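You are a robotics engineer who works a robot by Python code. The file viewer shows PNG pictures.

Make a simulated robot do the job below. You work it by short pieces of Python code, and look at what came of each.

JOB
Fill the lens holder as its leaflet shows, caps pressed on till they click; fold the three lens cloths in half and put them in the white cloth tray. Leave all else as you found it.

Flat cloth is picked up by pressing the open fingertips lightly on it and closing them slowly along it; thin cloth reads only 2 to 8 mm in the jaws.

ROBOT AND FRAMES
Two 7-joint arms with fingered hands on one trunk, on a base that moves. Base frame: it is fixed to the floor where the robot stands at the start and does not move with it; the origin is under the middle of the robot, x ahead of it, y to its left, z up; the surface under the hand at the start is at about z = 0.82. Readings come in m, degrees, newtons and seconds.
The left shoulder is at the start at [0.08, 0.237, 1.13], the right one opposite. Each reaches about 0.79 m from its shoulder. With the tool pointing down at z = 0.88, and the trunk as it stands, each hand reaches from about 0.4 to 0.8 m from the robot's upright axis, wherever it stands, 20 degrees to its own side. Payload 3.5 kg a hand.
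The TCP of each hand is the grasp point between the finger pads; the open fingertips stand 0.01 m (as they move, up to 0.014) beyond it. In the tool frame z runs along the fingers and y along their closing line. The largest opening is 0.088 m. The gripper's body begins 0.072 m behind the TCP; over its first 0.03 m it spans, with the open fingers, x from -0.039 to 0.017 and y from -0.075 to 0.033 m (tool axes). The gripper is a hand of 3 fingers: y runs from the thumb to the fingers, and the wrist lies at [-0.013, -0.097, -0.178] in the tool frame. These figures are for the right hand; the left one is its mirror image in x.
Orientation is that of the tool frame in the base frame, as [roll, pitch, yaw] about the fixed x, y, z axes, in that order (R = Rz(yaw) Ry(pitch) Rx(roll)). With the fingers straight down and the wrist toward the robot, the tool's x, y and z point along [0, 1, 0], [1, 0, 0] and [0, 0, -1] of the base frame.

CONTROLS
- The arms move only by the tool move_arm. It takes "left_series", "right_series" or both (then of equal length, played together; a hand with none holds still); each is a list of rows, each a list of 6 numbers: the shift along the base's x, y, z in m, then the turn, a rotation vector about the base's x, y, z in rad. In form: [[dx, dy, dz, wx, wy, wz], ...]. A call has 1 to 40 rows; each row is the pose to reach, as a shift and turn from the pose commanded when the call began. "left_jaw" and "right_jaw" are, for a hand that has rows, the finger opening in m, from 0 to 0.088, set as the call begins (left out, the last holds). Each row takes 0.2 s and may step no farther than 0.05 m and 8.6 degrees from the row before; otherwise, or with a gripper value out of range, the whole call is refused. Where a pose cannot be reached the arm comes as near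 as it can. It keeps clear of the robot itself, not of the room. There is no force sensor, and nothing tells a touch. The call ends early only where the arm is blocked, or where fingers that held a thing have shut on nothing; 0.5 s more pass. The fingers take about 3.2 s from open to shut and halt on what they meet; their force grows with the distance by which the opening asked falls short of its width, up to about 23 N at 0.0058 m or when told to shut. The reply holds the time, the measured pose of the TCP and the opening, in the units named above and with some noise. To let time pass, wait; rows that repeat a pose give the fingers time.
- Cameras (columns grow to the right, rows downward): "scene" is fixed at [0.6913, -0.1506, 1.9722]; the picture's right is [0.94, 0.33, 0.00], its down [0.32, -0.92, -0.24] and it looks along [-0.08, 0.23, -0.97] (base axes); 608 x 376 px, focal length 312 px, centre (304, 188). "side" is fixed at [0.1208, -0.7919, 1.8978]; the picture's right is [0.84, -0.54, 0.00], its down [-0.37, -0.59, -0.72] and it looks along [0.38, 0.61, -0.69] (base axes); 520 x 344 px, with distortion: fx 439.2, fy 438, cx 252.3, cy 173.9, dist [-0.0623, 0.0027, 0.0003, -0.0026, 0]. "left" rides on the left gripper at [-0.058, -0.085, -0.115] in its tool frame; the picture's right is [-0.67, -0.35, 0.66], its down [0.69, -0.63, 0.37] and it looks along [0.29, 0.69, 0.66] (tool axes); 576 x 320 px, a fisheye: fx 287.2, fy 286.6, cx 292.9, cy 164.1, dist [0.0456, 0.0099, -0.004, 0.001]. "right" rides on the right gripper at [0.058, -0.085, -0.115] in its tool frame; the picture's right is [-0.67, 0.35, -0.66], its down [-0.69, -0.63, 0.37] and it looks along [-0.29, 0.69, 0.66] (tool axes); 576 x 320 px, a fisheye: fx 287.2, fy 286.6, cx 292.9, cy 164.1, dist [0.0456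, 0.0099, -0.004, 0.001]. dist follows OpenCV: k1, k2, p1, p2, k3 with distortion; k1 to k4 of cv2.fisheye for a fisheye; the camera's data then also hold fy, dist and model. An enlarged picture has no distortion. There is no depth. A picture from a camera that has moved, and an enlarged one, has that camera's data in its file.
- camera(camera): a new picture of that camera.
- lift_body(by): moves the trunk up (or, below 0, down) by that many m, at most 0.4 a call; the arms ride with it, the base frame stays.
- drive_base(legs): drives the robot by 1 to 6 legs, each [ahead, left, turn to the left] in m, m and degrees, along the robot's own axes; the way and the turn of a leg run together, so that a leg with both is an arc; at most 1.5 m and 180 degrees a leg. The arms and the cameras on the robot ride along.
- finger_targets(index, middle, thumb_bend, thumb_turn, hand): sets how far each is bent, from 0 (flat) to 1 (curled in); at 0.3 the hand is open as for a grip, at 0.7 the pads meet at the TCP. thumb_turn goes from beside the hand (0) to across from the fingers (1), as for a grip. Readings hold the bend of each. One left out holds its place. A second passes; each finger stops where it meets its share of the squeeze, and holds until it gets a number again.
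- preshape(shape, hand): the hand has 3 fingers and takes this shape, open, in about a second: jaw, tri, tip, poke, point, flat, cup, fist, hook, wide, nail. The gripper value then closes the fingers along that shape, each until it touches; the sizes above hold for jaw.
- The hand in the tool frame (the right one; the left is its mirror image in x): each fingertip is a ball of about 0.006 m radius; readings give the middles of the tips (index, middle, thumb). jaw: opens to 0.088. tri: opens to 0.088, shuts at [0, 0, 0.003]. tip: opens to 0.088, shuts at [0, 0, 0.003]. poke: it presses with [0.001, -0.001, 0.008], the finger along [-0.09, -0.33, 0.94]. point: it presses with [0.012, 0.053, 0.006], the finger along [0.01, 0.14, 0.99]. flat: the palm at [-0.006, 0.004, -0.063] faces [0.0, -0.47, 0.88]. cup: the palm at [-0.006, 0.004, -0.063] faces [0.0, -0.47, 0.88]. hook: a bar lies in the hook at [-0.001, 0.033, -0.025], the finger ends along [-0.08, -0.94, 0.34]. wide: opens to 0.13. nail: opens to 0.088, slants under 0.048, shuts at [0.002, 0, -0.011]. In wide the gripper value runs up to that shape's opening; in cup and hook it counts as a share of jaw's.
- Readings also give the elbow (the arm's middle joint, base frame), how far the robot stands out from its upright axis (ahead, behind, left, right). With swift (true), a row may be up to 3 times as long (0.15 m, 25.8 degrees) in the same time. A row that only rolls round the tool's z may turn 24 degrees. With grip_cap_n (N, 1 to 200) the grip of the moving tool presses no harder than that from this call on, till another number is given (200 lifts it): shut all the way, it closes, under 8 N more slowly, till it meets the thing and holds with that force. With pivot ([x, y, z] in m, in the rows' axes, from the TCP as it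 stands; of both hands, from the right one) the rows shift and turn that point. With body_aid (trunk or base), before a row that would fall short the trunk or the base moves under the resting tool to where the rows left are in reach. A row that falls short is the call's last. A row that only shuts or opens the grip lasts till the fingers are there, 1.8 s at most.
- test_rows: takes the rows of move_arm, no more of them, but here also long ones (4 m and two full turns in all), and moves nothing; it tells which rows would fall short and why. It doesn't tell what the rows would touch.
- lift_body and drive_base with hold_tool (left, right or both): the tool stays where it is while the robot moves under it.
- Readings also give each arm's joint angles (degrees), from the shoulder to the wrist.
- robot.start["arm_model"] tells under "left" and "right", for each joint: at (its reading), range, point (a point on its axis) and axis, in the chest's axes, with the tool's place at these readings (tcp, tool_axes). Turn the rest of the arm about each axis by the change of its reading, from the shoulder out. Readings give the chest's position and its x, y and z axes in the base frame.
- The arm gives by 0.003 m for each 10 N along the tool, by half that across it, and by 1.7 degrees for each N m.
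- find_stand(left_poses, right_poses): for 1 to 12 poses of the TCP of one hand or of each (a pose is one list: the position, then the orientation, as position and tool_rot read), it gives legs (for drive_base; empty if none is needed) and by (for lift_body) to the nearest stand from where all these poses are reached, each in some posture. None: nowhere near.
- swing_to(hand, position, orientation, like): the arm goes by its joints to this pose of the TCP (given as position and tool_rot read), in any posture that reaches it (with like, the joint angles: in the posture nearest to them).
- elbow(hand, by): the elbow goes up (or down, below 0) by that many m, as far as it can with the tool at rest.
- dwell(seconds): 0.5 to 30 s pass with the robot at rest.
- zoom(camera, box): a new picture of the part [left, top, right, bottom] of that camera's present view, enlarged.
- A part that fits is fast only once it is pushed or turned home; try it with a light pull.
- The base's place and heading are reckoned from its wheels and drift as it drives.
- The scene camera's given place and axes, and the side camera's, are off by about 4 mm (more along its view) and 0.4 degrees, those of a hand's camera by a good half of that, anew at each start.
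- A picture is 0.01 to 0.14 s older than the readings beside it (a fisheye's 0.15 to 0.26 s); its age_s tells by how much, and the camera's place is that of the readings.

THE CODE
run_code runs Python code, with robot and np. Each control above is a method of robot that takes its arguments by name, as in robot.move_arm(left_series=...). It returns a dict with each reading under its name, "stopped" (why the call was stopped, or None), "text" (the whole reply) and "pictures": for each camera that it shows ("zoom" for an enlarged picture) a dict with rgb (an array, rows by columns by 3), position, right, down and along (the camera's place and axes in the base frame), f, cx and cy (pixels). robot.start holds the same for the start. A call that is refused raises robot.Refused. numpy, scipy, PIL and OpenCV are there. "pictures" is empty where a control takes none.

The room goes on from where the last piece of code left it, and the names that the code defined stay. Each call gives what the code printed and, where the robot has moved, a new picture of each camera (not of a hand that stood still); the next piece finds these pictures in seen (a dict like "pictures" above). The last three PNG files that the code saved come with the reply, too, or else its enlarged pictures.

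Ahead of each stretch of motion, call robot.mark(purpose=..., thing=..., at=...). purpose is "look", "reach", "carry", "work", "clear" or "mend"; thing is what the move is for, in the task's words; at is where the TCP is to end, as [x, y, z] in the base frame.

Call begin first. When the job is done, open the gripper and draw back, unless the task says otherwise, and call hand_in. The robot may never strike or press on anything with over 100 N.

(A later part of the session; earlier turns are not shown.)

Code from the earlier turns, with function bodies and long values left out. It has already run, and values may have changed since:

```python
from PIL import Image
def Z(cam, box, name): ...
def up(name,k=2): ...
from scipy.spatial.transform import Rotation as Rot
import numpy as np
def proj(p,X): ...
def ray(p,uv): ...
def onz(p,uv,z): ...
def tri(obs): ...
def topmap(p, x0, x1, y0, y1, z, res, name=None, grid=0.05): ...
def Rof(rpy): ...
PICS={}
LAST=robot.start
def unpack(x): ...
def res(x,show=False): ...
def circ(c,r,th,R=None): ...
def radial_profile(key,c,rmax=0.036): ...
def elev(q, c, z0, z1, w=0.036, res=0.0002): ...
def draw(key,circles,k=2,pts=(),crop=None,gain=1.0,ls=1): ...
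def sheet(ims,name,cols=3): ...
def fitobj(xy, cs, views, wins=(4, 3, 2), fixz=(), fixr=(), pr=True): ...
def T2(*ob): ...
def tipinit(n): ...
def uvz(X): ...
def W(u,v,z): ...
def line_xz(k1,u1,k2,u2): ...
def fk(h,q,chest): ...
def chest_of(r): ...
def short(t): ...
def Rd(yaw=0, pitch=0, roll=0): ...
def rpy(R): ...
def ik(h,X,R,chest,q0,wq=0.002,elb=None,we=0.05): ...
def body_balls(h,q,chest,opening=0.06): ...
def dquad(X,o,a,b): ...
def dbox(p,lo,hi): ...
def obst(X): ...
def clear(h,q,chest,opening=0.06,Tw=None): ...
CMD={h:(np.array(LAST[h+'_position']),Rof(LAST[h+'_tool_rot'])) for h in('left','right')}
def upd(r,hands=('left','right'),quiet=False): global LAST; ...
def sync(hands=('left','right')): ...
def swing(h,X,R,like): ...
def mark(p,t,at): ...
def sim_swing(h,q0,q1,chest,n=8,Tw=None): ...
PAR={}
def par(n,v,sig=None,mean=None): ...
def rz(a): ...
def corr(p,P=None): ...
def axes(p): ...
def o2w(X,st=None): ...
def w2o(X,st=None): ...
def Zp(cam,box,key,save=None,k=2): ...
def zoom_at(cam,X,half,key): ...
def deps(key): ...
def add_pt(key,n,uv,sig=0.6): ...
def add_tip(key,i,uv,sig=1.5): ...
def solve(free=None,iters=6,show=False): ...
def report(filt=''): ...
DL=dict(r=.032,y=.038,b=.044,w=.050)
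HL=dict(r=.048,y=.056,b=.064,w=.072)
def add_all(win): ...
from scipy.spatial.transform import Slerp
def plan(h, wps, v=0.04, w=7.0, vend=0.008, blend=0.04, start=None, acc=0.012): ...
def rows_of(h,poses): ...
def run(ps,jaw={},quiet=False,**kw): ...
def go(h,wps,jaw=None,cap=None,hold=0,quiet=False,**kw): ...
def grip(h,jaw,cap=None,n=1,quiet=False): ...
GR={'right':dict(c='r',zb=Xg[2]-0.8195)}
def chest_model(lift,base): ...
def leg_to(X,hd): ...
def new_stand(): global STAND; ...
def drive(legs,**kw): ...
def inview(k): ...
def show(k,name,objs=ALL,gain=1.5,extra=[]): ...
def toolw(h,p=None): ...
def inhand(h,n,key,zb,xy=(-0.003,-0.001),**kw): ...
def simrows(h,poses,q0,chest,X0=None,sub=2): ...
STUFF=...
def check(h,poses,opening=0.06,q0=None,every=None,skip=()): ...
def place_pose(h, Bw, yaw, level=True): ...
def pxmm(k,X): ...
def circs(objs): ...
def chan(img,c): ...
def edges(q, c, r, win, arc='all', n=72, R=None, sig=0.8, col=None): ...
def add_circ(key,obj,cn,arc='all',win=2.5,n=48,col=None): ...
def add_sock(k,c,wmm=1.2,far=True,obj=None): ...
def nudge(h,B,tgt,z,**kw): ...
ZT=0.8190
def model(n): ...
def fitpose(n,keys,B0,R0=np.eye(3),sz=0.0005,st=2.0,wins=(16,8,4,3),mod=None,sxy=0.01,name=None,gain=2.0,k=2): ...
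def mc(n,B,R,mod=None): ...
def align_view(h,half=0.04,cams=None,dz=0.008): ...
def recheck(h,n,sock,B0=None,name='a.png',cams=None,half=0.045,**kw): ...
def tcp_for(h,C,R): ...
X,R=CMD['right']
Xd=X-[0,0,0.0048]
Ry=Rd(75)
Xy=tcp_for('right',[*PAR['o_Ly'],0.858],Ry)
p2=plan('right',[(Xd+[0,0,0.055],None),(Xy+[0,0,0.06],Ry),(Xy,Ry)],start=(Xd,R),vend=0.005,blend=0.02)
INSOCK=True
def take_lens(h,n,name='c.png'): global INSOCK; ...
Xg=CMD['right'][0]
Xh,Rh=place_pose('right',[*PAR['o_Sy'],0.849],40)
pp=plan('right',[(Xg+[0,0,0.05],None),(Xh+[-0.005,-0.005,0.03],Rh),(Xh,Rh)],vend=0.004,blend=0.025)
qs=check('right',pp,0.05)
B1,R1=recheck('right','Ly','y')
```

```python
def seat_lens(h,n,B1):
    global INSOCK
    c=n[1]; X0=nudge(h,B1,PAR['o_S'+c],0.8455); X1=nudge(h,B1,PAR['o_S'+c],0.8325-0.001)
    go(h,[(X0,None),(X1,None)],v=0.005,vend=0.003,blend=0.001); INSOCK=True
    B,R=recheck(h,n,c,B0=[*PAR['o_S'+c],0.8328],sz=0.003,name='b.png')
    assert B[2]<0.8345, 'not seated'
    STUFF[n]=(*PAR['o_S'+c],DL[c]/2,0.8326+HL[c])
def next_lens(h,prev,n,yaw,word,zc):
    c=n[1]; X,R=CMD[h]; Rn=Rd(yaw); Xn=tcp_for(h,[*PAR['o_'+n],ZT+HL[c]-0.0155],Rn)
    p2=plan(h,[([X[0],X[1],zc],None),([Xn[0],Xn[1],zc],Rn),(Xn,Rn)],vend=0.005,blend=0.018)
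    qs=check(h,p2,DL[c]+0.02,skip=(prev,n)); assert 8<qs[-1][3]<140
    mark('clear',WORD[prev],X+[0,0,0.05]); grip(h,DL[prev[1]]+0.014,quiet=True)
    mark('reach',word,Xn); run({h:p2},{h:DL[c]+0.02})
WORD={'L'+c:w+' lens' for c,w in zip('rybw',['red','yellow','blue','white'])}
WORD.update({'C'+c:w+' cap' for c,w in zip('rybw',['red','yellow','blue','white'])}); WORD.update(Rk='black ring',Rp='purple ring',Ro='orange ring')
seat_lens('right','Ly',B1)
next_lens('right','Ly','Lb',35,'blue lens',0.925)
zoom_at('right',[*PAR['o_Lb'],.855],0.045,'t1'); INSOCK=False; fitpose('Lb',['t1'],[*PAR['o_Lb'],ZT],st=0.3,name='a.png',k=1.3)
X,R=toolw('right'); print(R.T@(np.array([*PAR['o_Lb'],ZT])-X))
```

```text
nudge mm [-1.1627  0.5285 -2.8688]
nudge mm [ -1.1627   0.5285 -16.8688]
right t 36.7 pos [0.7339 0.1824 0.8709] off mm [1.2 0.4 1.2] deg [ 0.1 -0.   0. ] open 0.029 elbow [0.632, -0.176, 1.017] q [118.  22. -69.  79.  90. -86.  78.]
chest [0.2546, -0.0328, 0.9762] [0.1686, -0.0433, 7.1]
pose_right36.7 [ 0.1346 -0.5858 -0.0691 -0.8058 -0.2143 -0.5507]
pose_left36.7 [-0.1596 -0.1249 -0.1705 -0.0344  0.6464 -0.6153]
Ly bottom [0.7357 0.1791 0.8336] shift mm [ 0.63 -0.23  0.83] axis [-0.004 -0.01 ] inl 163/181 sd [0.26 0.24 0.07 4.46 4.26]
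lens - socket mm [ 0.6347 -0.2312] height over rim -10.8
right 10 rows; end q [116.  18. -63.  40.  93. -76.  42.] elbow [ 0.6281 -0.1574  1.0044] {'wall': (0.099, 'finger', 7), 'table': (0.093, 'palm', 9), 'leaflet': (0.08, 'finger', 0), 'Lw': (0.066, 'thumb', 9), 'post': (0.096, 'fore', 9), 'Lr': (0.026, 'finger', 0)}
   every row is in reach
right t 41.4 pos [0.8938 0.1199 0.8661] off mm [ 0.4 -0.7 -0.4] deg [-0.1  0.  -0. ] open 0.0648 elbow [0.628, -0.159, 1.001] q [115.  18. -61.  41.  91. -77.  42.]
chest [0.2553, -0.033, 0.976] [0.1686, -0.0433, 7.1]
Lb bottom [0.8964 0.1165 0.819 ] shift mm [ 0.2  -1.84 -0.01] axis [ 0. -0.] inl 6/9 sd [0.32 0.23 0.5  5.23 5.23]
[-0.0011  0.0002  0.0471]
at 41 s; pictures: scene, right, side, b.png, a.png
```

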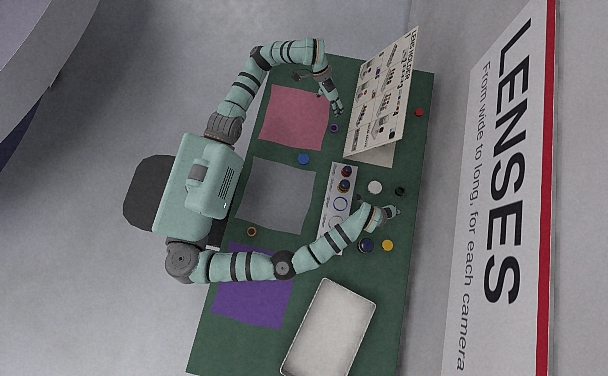

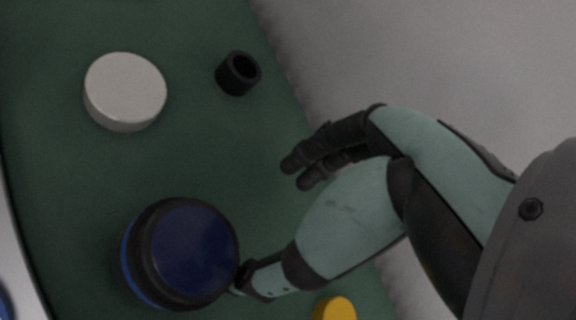

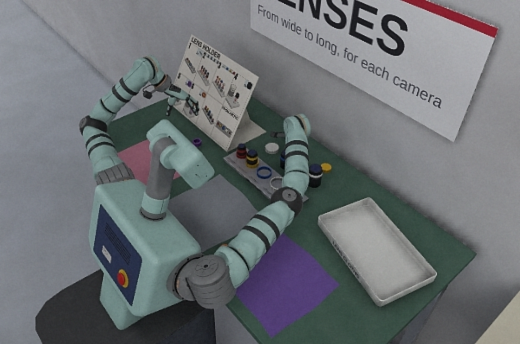

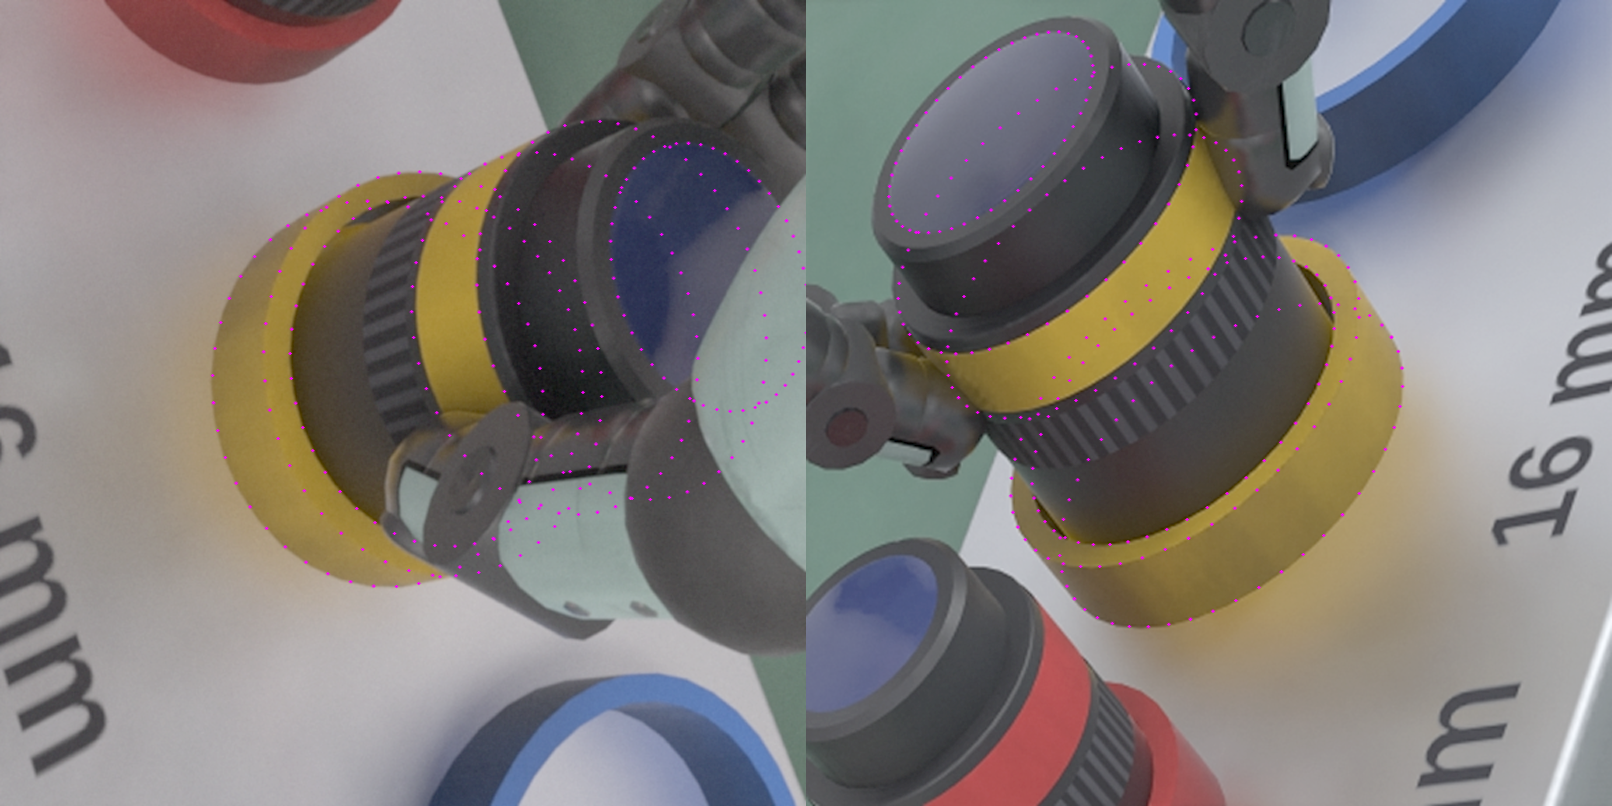

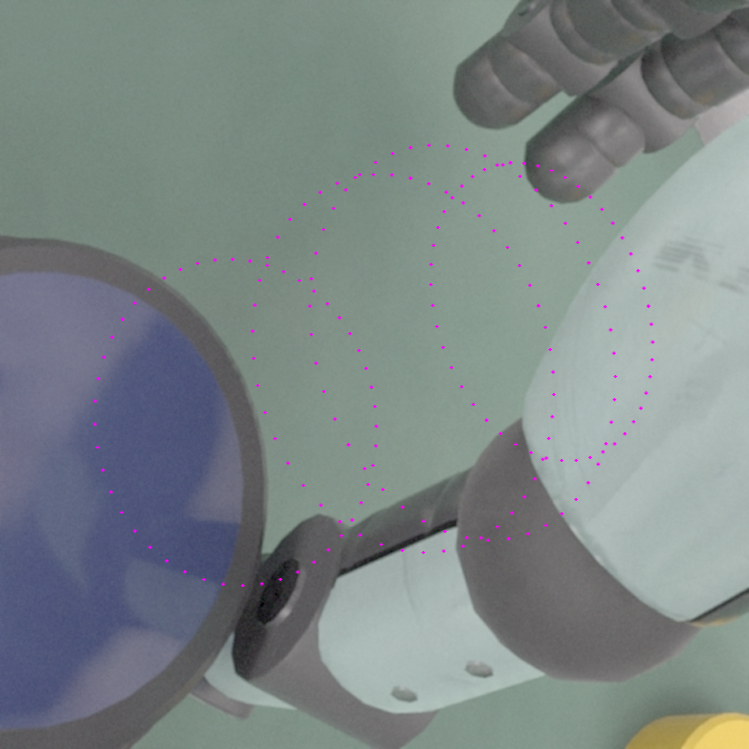

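```python
C=[0.87,0.12,0.86]
Zp('right',[90,160,300,320],'m_r'); zoom_at('left',C,0.08,'m_l'); zoom_at('side',C,0.08,'m_s'); zoom_at('scene',C,0.08,'m_c')
Image.fromarray(draw('m_r',[],gain=1.8,k=1.6)).save('a.png'); Image.fromarray(draw('m_l',[],gain=1.8,k=2)).save('b.png')
sheet([draw(k,[],gain=1.8,k=1.4) for k in('m_s','m_c')],'c.png',2)
print(LAST['right_fingertips'],LAST['right_bend'])
```

```text
[[0.0045, 0.0371, 0.0036], [-0.01, 0.0368, 0.0041], [0.0003, -0.039, 0.0034]] [0.41, 0.41, 0.41, 0.99]
at 41 s; pictures: a.png, b.png, c.png
```

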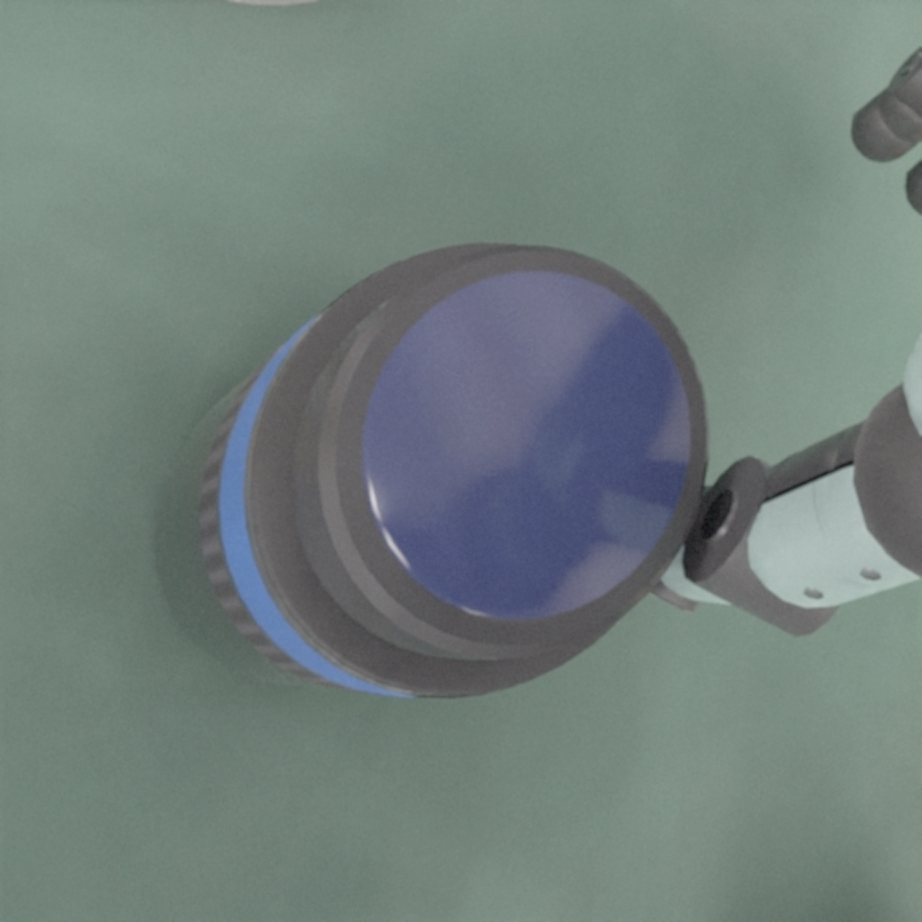

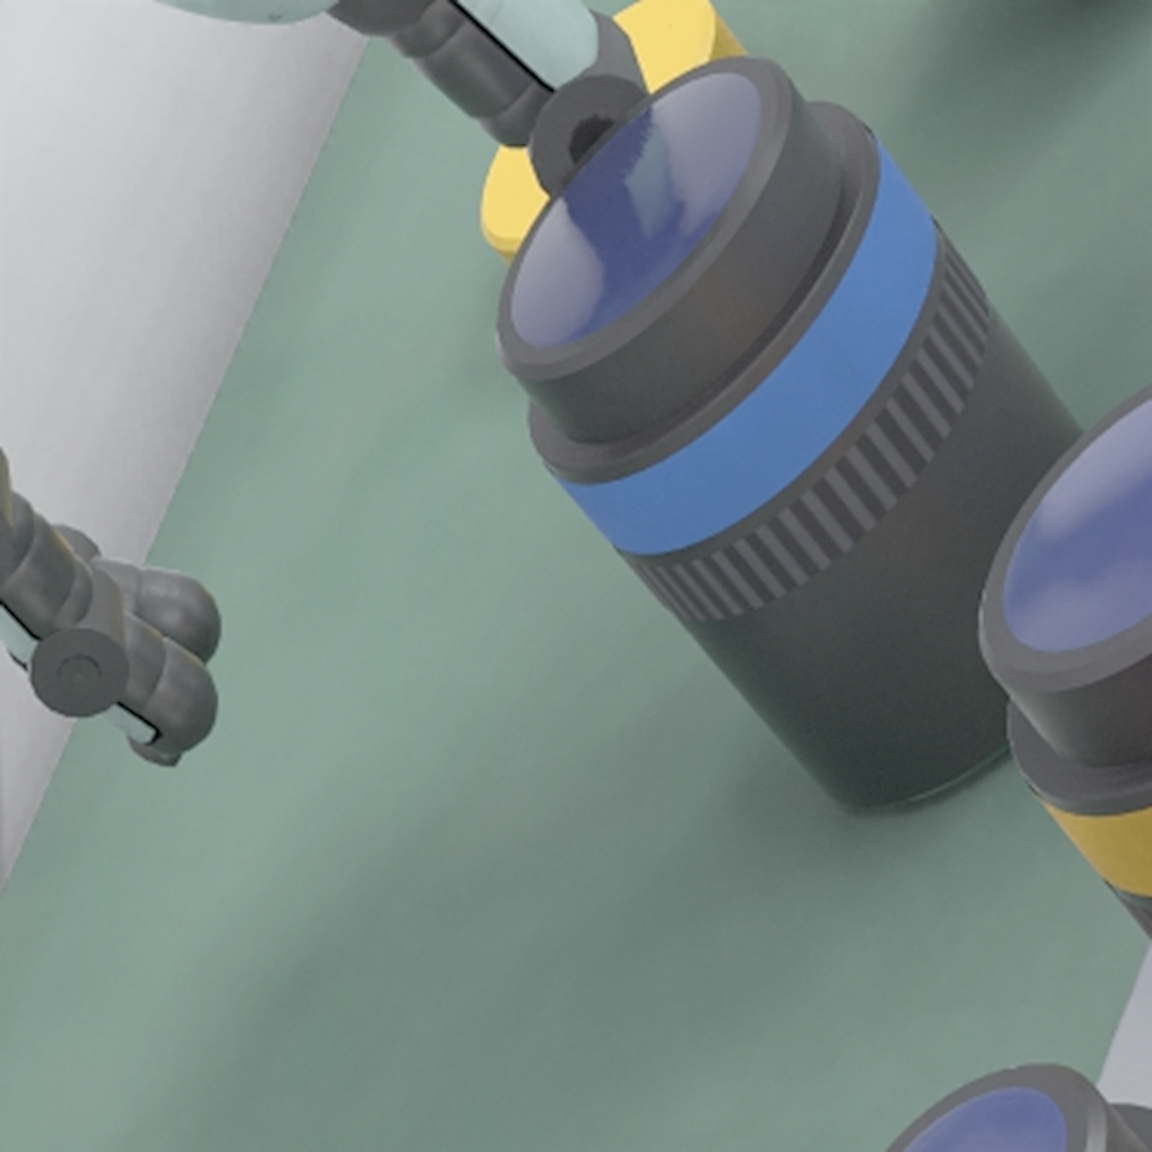

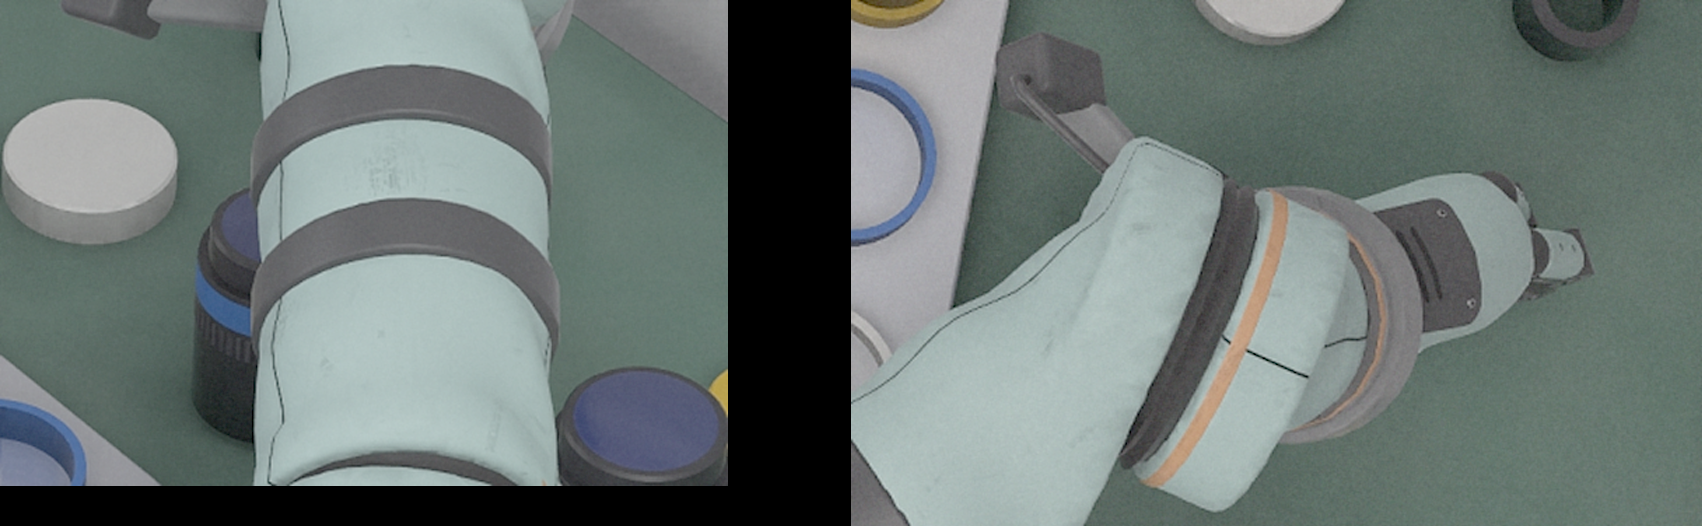

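```python
G,e=tri([(corr(PICS['m_r']),np.array([528,443])/1.6),(corr(PICS['m_l']),np.array([636,208])/2)]); print(G,e)
INSOCK=False
Bb,Rb=fitpose('Lb',['m_r','m_l'],[G[0],G[1],ZT],sz=0.002,st=3,name='a.png',k=1.4)
X,R=toolw('right'); print('in tool',R.T@(Bb-X))
for c,r,n in body_balls('right',LAST['right_joint angles'],chest_of(LAST),0.0648):
    c=o2w(c); d=np.hypot(max(0,np.hypot(*(c-Bb)[:2])-.022),max(0,c[2]-.882))-r
    if d<0.03: print(n,round(d,4),c)
def plan(h,wps,v=0.04,w=7.0,vend=0.005,blend=0.03,start=None,acc=0.010,vc=0.012):
    # wps: [(pos,R or None)]; corners are rounded and taken slowly; returns absolute poses, one a row
    X0,R0=start or CMD[h]; Xs=[np.array(X0)]; Rs=[R0]
    for X,R in wps: Xs.append(np.array(X,float)); Rs.append(Rs[-1] if R is None else R)
    n=len(Xs); sl=Slerp(np.arange(n),Rot.from_matrix(Rs)); L=[np.linalg.norm(Xs[i+1]-Xs[i]) for i in range(n-1)]
    t=np.linspace(0,n-1,200*(n-1)+1); Pp=np.stack([np.interp(t,np.arange(n),np.array(Xs)[:,j]) for j in range(3)],1); lim=[]
    for i in range(1,n-1):
        b=min(blend,L[i-1]*.5,L[i]*.5)
        if b<1e-5: continue
        ang=np.arccos(np.clip((Xs[i]-Xs[i-1])@(Xs[i+1]-Xs[i])/L[i-1]/L[i],-1,1)); lim.append((200*i,vc/max(np.sin(ang/2)/.707,0.2)))
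        ta,tb=i-b/L[i-1],i+b/L[i]; m=(t>=ta)&(t<=tb); A=Xs[i]+(Xs[i-1]-Xs[i])*b/L[i-1]; B=Xs[i]+(Xs[i+1]-Xs[i])*b/L[i]
        s=np.where(t[m]<i,(t[m]-ta)/(i-ta)*.5,.5+(t[m]-i)/(tb-i)*.5)[:,None]; Pp[m]=(1-s)**2*A+2*s*(1-s)*Xs[i]+s**2*B
    RR=sl(t); ds=np.maximum(np.linalg.norm(np.diff(Pp,axis=0),axis=1),np.degrees((RR[1:]*RR[:-1].inv()).magnitude())*v/w)+1e-9
    S=np.r_[0,np.cumsum(ds)]; Sm=(S[1:]+S[:-1])/2; vv=np.minimum(v,np.minimum(np.sqrt((min(v,.010))**2+2*acc*Sm),np.sqrt(min(v,vend)**2+2*acc*.25*(S[-1]-Sm))))
    for i,vl in lim: vv=np.minimum(vv,np.sqrt(vl**2+2*acc*0.6*np.maximum(0,np.abs(Sm-S[i])-0.01)))
    T=np.r_[0,np.cumsum(ds/vv)]; N=max(1,int(np.ceil(T[-1]))); tt=np.interp(np.linspace(0,T[-1],N+1)[1:],T,t)
    return [(np.array([np.interp(a,t,Pp[:,j]) for j in range(3)]),sl(min(a,n-1)).as_matrix()) for a in tt]
```

```text
[0.8385 0.1178 0.8826] [0.0008, 0.0008]
Lb bottom [0.8394 0.1175 0.8195] shift mm [ 0.93 -0.29  0.47] axis [0.004 0.001] inl 187/239 sd [0.09 0.13 0.07 2.28 1.74]
in tool [ 0.0308 -0.0468  0.0467]
thumb 0.0021 [0.8612 0.0953 0.8673]
thumb 0.0009 [0.8621 0.096  0.8871]
thumb 0.0143 [0.8629 0.0967 0.9069]
at 41 s; pictures: a.png
```

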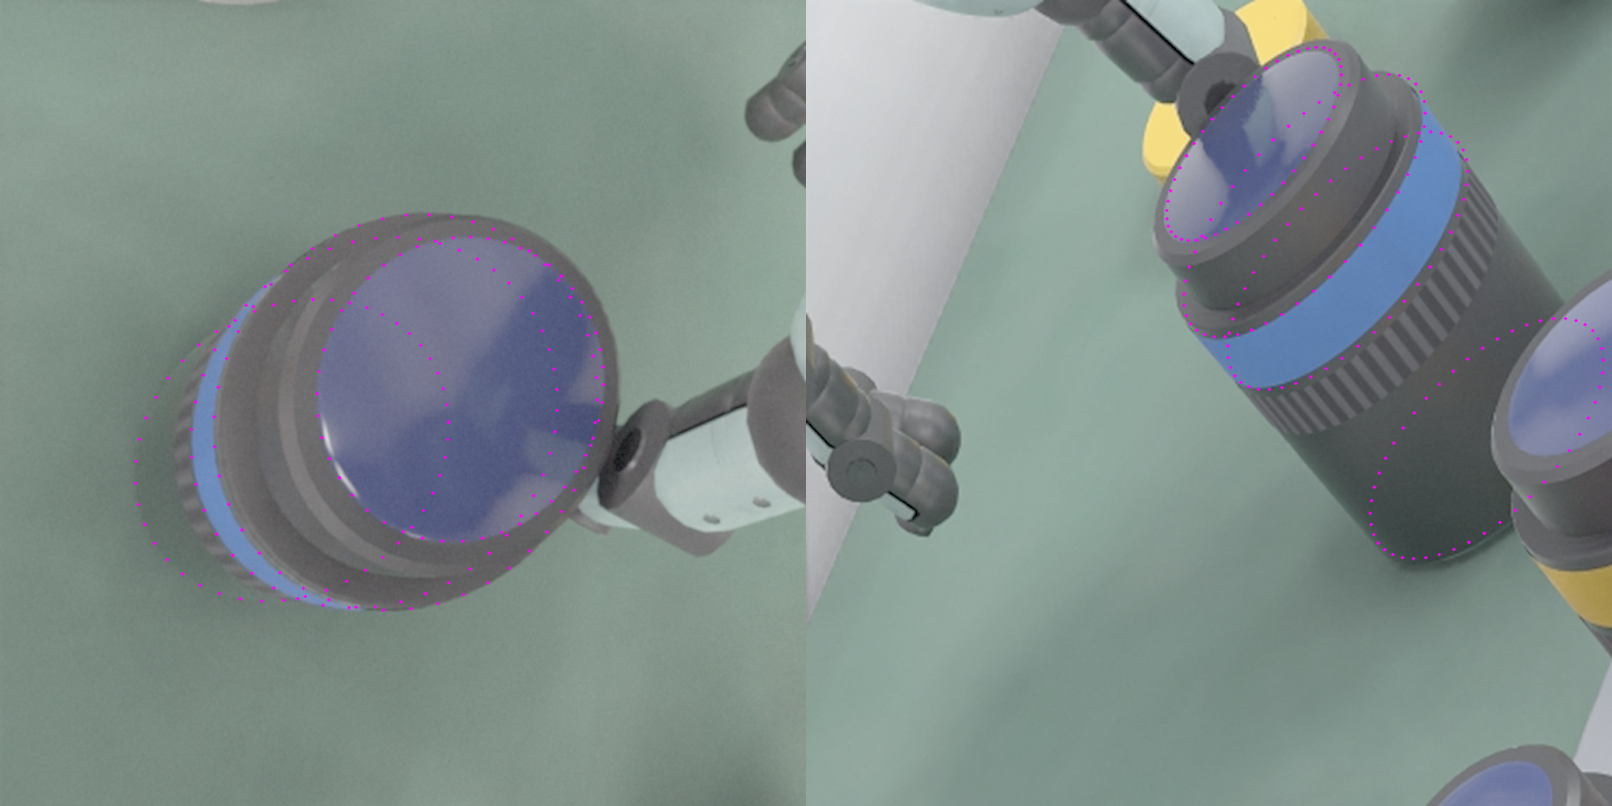

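```python
par('o_Lb2',Bb[:2]); X,R=CMD['right']; Rn=Rd(35); Xn=tcp_for('right',[*Bb[:2],ZT+HL['b']-0.0155],Rn)
p2=plan('right',[(X+[0,0,0.052]-R[:,0]*0.005,None),(Xn+[0,0,0.045],Rn)],blend=0.012)
check('right',p2,0.07,skip=('Lb',)); print([np.round(p[0],3).tolist() for p in p2])
mark('mend','blue lens',Xn)
run({'right':p2},{'right':0.068})
def look_lens(h,n,xy,name='a.png',cams=None):
    global INSOCK
    INSOCK=False; ks=[]
    for cam in cams or [h]:
        k='%s_%s_k'%(cam,LAST['time'])
        if zoom_at(cam,[*xy,ZT+0.035],0.05,k) is not None: ks.append(k)
    B,R=fitpose(n,ks,[*xy,ZT+0.0005],st=0.3,name=name,k=1.3); X,R=toolw(h); print('in tool',R.T@(B-X)); return B
Bb=look_lens('right','Lb',Bb[:2])
```

```text
right 9 rows; end q [117.  26. -62.  63.  95. -88.  60.] elbow [ 0.6377 -0.1972  1.0223] {'wall': (0.095, 'finger', 1), 'table': (0.108, 'palm', 0), 'leaflet': (0.166, 'cam', 0), 'Lw': (0.064, 'thumb', 0), 'post': (0.107, 'fore', 0), 'Lr': (0.144, 'thumb', 8), 'Ly': (0.086, 'thumb', 8)}
   every row is in reach
[[0.894, 0.119, 0.881], [0.895, 0.118, 0.899], [0.895, 0.117, 0.911], [0.888, 0.117, 0.917], [0.876, 0.118, 0.916], [0.862, 0.118, 0.915], [0.851, 0.119, 0.913], [0.843, 0.119, 0.912], [0.837, 0.12, 0.912]]
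right t 44.2 pos [0.8369 0.1197 0.911 ] off mm [ 0.3 -0.1 -0.5] deg [-0.1  0.  -0. ] open 0.0696 elbow [0.636, -0.198, 1.025] q [117.  26. -63.  63.  95. -87.  60.]
chest [0.2551, -0.033, 0.9762] [0.1686, -0.0433, 7.1]
Lb bottom [0.8403 0.1183 0.82  ] shift mm [0.87 0.75 0.51] axis [ 0.005 -0.   ] inl 129/166 sd [0.15 0.11 0.22 1.93 2.16]
in tool [-0.0015  0.0011  0.091 ]
at 44 s; pictures: scene, right, side, a.png
```

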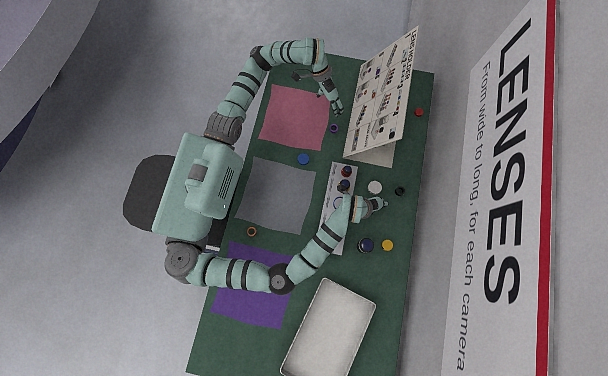

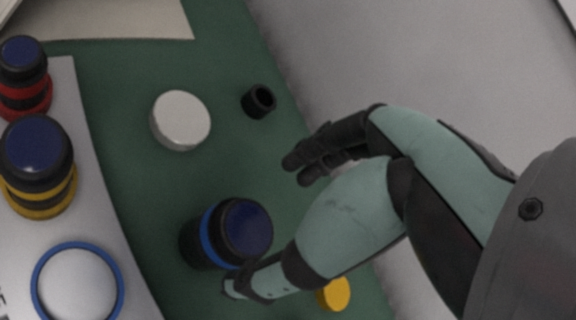

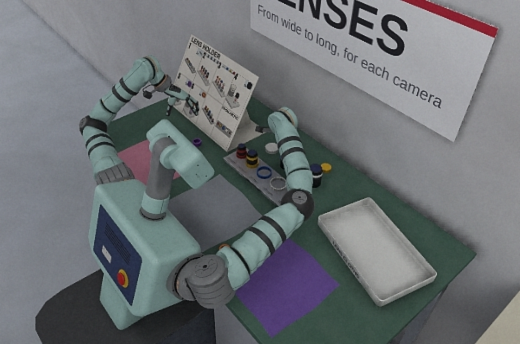

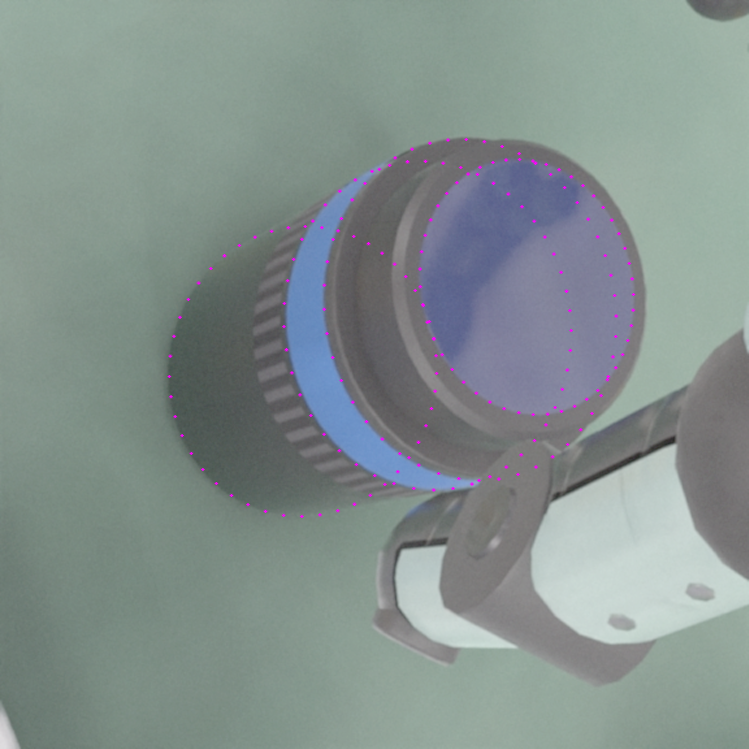

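```python
def fetch_lens(h,n,B,yaw_place,zlift=0.045):
    c=n[1]; Rn=CMD[h][1]; off=np.array(LAST[h+'_position'])-CMD[h][0]; off[2]=0
    Xn=tcp_for(h,[*B[:2],ZT+HL[c]-0.0155],Rn)-off
    mark('reach',WORD[n],Xn); go(h,[(Xn,None)],v=0.015,jaw=DL[c]+0.014,quiet=True)
    take_lens(h,n); assert LAST[h+'_opening']>DL[c]-0.013
    STUFF.pop(n,None); Xg=CMD[h][0]; Xh,Rh=place_pose(h,[*PAR['o_S'+c],0.849],yaw_place)
    pp=plan(h,[(Xg+[0,0,zlift],None),([Xh[0],Xh[1],Xg[2]+zlift],Rh),(Xh,Rh)],vend=0.004,blend=0.015); check(h,pp,DL[c]+0.014)
    mark('carry',WORD[n],Xh-[0,0,0.017]); run({h:pp})
    return recheck(h,n,c,half=0.05)
B1,R1=fetch_lens('right','Lb',Bb,35)
```

```text
right t 47.3 pos [0.8377 0.121  0.8656] off mm [ 0.5  0.3 -0.9] deg [-0.2  0.1 -0. ] open 0.0364 elbow [0.639, -0.203, 0.999] q [113.  26. -64.  65.  90. -83.  61.]
chest [0.2553, -0.0329, 0.9761] [0.1686, -0.0433, 7.1]
[[0.0059, 0.0219, 0.003], [-0.0088, 0.0234, 0.0042], [0.0004, -0.027, 0.0024]]
Lb bottom [0.8392 0.1181 0.8197] shift mm [-1.22 -0.46  0.33] axis [ 0.009 -0.   ] inl 91/104 sd [0.16 0.12 0.31 2.31 2.66]
in tool [-1.6841 -1.2645 45.869 ] [-0.007   0.0037 -1.    ]
right 12 rows; end q [117.  33. -67.  91.  95. -93.  85.] elbow [ 0.6416 -0.2324  1.0298] {'wall': (0.156, 'finger', 0), 'table': (0.108, 'palm', 0), 'leaflet': (0.15, 'finger', 8), 'Lw': (0.086, 'thumb', 0), 'post': (0.111, 'fore', 0), 'Lr': (0.088, 'finger', 11), 'Ly': (0.032, 'finger', 11)}
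   every row is in reach
right t 50.2 pos [0.7412 0.1164 0.8943] off mm [-0.  -0.3 -0.6] deg [ 0.   0.3 -0. ] open 0.0339 elbow [0.64, -0.234, 1.032] q [118.  34. -68.  91.  95. -92.  85.]
chest [0.2555, -0.033, 0.9752] [0.1686, -0.0433, 7.1]
pose_right50.2 [ 0.5213 -0.5002  0.1413 -0.6706 -1.0828 -0.4594]
pose_left50.2 [-0.2051 -0.1467 -0.0275 -0.1337  0.42   -0.8941]
Lb bottom [0.7431 0.1135 0.8482] shift mm [ 0.27 -0.1  -0.27] axis [ 0.017 -0.015] inl 111/133 sd [0.1  0.1  0.09 1.89 1.77]
lens - socket mm [-0.0068 -0.3959] height over rim 3.8
at 50 s; pictures: scene, right, side, c.png, a.png
```

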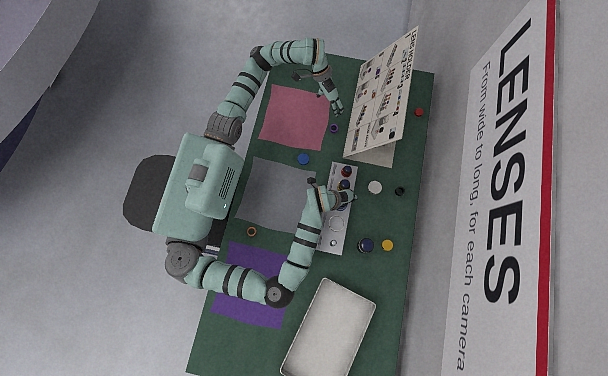

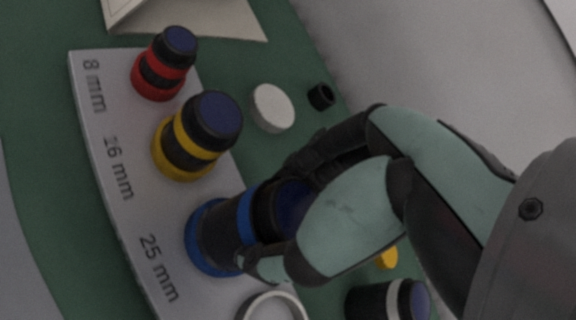

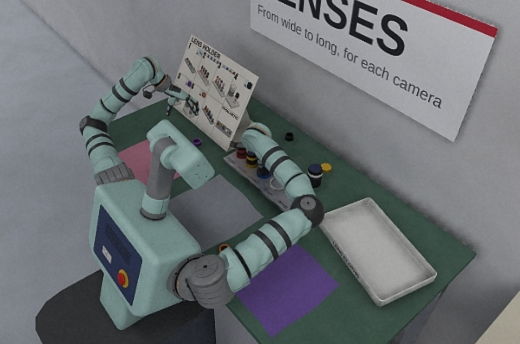

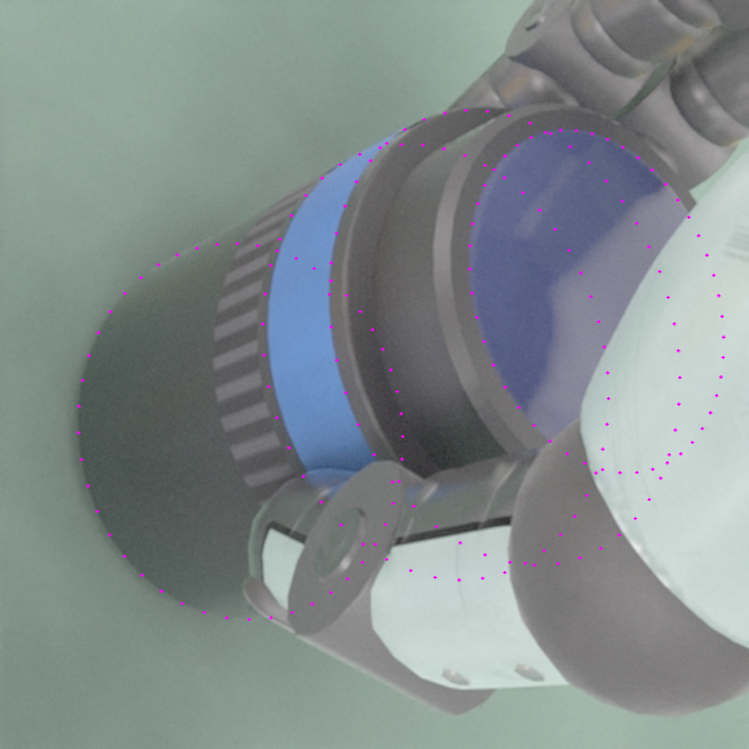

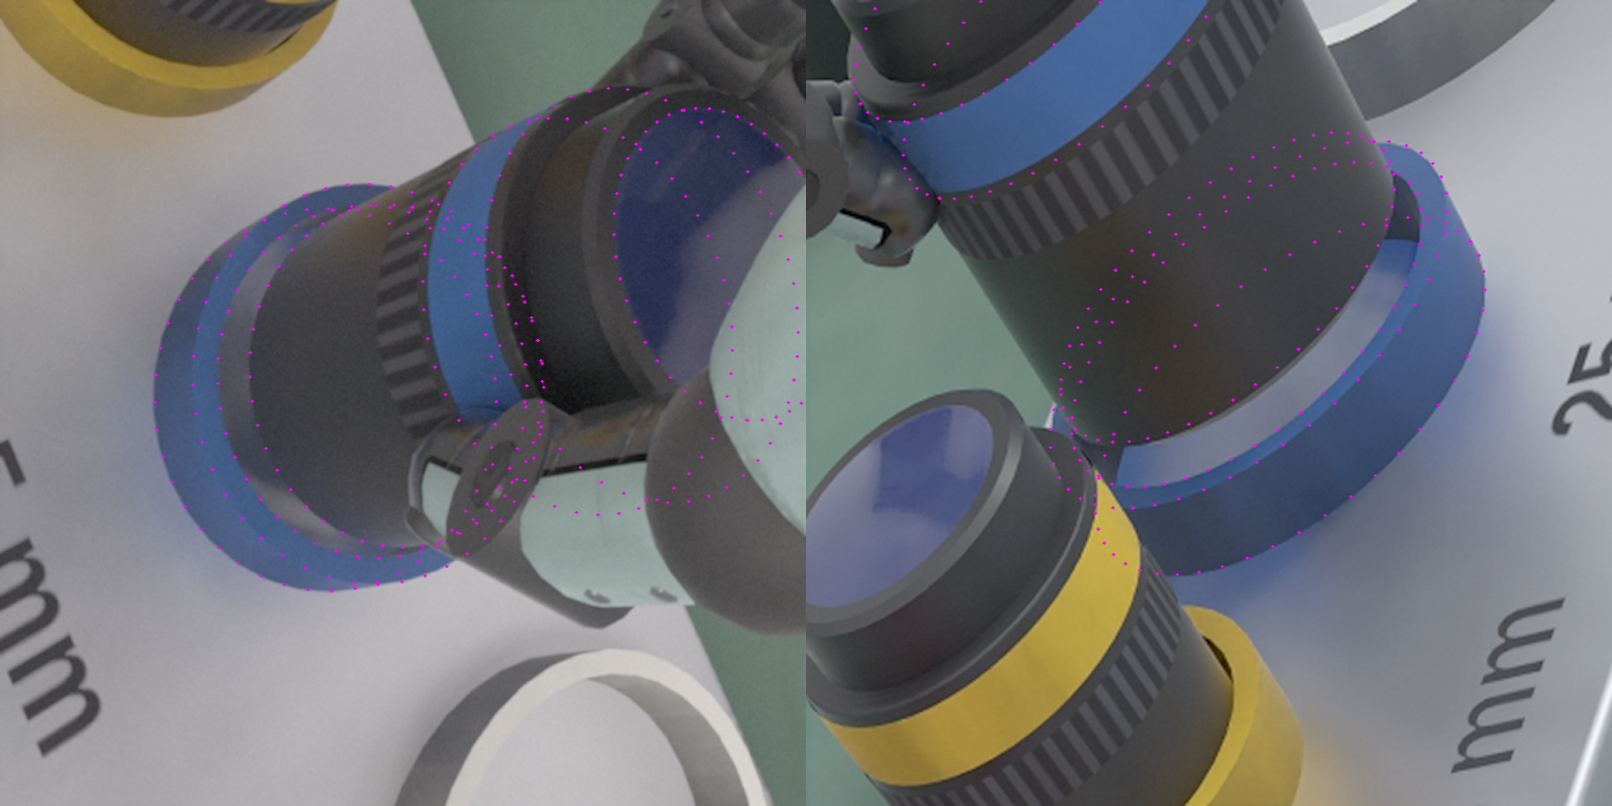

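```python
seat_lens('right','Lb',B1)
h='right'; X,R=CMD[h]; Rn=Rd(30); Xn=tcp_for(h,[*PAR['o_Lw'],0.922],Rn)
p2=plan(h,[([X[0],X[1],0.935],None),(Xn,Rn)],blend=0.018); check(h,p2,0.07,skip=('Lb',))
mark('clear','blue lens',X+[0,0,0.05]); grip(h,DL['b']+0.014,quiet=True)
mark('reach','white lens',[Xn[0],Xn[1],0.875]); run({h:p2},{h:0.072})
Bw=look_lens('right','Lw',PAR['o_Lw'])
```

```text
nudge mm [ 0.0065  0.3959 -2.6667]
nudge mm [  0.0065   0.3959 -16.6667]
right t 51.2 pos [0.7406 0.1173 0.8796] off mm [-0.7  0.2  1.4] deg [0.1 0.2 0. ] open 0.0343 elbow [0.642, -0.235, 1.023] q [116.  33. -68.  92.  93. -91.  85.]
chest [0.255, -0.0329, 0.9754] [0.1686, -0.0433, 7.1]
pose_right51.2 [ 0.4889 -0.406   0.044  -0.4575 -0.9768 -0.3727]
pose_left51.2 [-0.162  -0.1146 -0.0515 -0.0057  0.3227 -0.7036]
Lb bottom [0.7433 0.1139 0.8339] shift mm [0.17 0.02 1.09] axis [-0.007 -0.013] inl 103/124 sd [0.36 0.35 0.11 5.84 5.37]
lens - socket mm [0.1732 0.0233] height over rim -10.5
right 15 rows; end q [113.  44. -61.  75.  99. -89.  60.] elbow [ 0.6406 -0.2946  1.0243] {'wall': (0.135, 'finger', 14), 'table': (0.118, 'upper', 10), 'leaflet': (0.147, 'finger', 0), 'Lw': (0.028, 'finger', 12), 'post': (0.054, 'thumb', 10), 'Lr': (0.085, 'finger', 0), 'Ly': (0.031, 'finger', 0)}
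   every row is in reach
right t 55.8 pos [ 0.8688 -0.001   0.922 ] off mm [ 0.3 -0.2  0. ] deg [-0.2  0.3 -0. ] open 0.0738 elbow [0.64, -0.295, 1.024] q [113.  44. -61.  75.  99. -89.  60.]
chest [0.2556, -0.0334, 0.9752] [0.1686, -0.0433, 7.1]
Lw bottom [ 0.8711 -0.004   0.8202] shift mm [ 0.01 -0.74  0.72] axis [0.006 0.   ] inl 126/156 sd [0.12 0.11 0.2  1.83 1.59]
in tool [-0.0024  0.      0.1018]
at 56 s; pictures: scene, right, side, b.png, a.png
```

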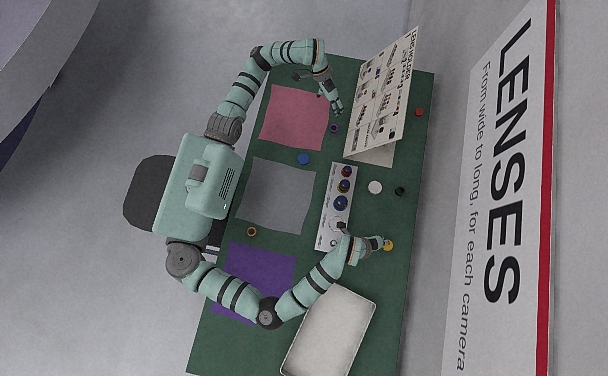

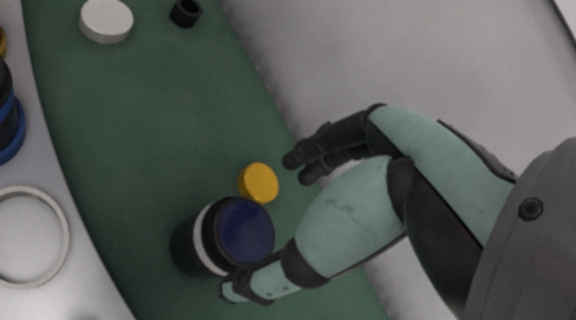

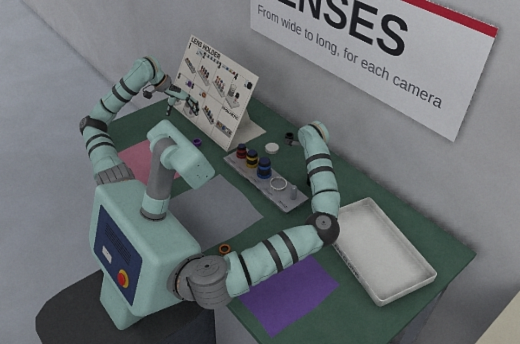

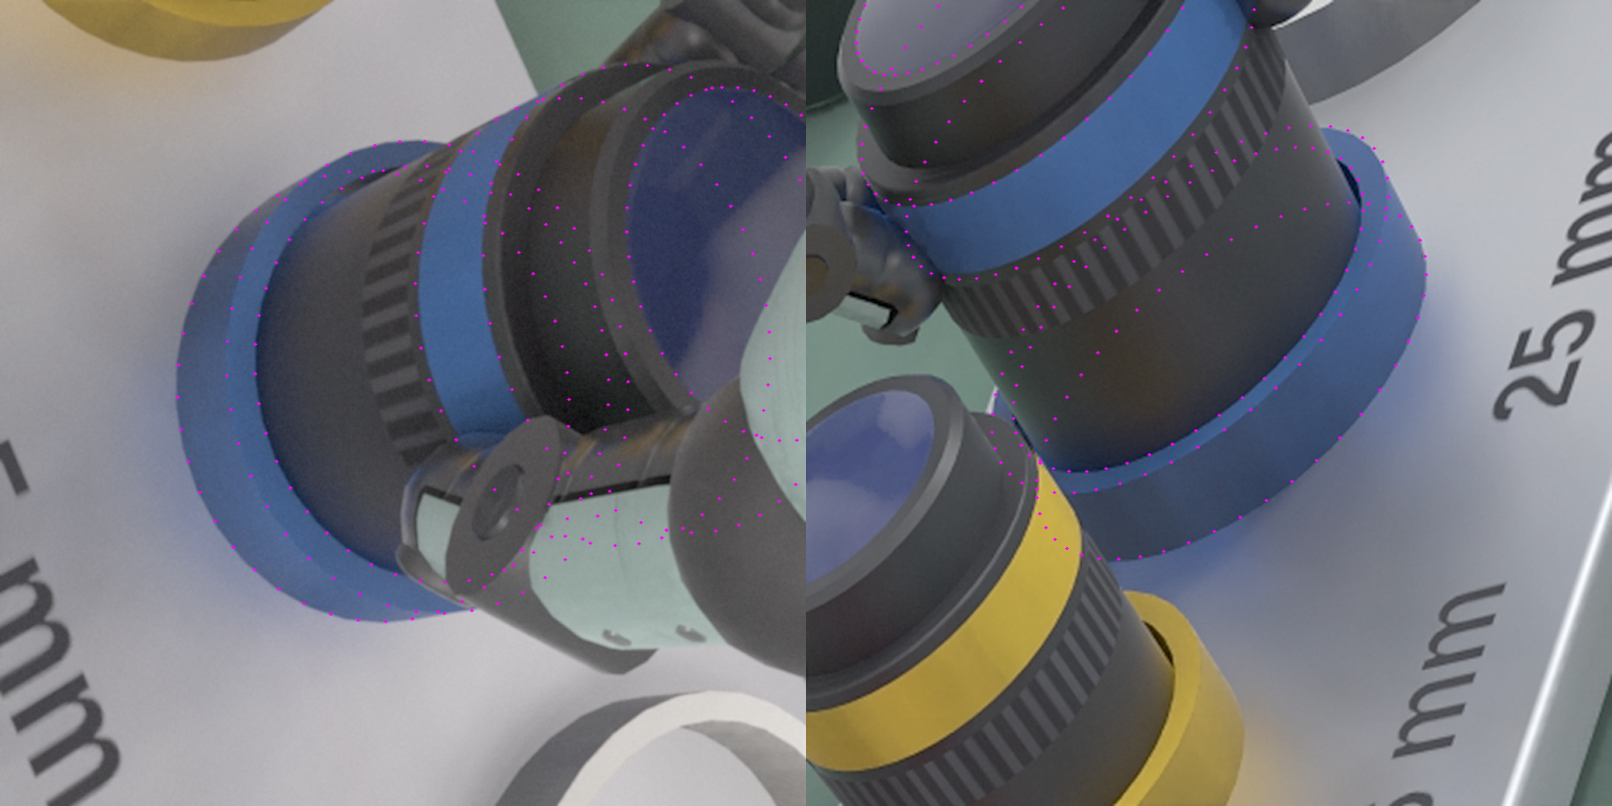

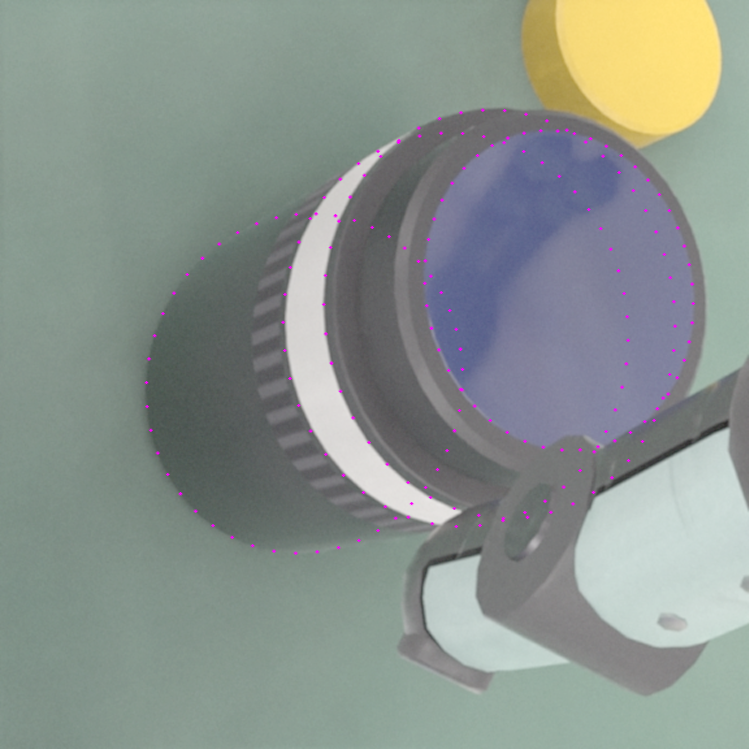

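```python
B1,R1=fetch_lens('right','Lw',Bw,30)
```

```text
right t 59.5 pos [ 0.8685 -0.0013  0.8742] off mm [ 0.2  0.1 -0.3] deg [-0.2  0.2 -0. ] open 0.0423 elbow [0.642, -0.303, 0.998] q [108.  44. -62.  78.  94. -85.  61.]
chest [0.2557, -0.0333, 0.9752] [0.1686, -0.0433, 7.1]
[[0.005, 0.0258, 0.003], [-0.0099, 0.0264, 0.0034], [0.0008, -0.0289, 0.0025]]
Lw bottom [ 0.8703 -0.003   0.8199] shift mm [-0.54  0.93  0.52] axis [ 0.007 -0.001] inl 90/103 sd [0.14 0.12 0.28 1.99 2.17]
in tool [-0.9237 -0.0049 54.2745] [-0.006   0.0003 -1.    ]
right 13 rows; end q [115.  46. -66. 102.  99. -95.  89.] elbow [ 0.6384 -0.2998  1.0371] {'wall': (0.138, 'finger', 0), 'table': (0.114, 'upper', 0), 'leaflet': (0.228, 'finger', 10), 'post': (0.035, 'thumb', 6), 'Lr': (0.163, 'finger', 12), 'Ly': (0.102, 'finger', 12), 'Lb': (0.039, 'finger', 12)}
   every row is in reach
right t 62.6 pos [0.7504 0.0424 0.9028] off mm [ 0.3  0.3 -0.5] deg [-0.1  0.2 -0.1] open 0.0413 elbow [0.637, -0.3, 1.036] q [115.  46. -66. 101.  98. -96.  89.]
chest [0.2557, -0.0332, 0.9752] [0.1686, -0.0433, 7.1]
out of view left left_62.6 [379.6095 -25.6901]
pose_right62.6 [ 0.0829 -1.2053  0.0911 -1.8299 -0.197  -1.0999]
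Lw bottom [0.7518 0.0397 0.8485] shift mm [-0.62 -0.93 -0.01] axis [ 0.015 -0.023] inl 82/90 sd [0.17 0.12 0.34 2.01 2.6 ]
lens - socket mm [-0.539  -0.6934] height over rim 4.1
at 63 s; pictures: scene, right, side, c.png, a.png
```

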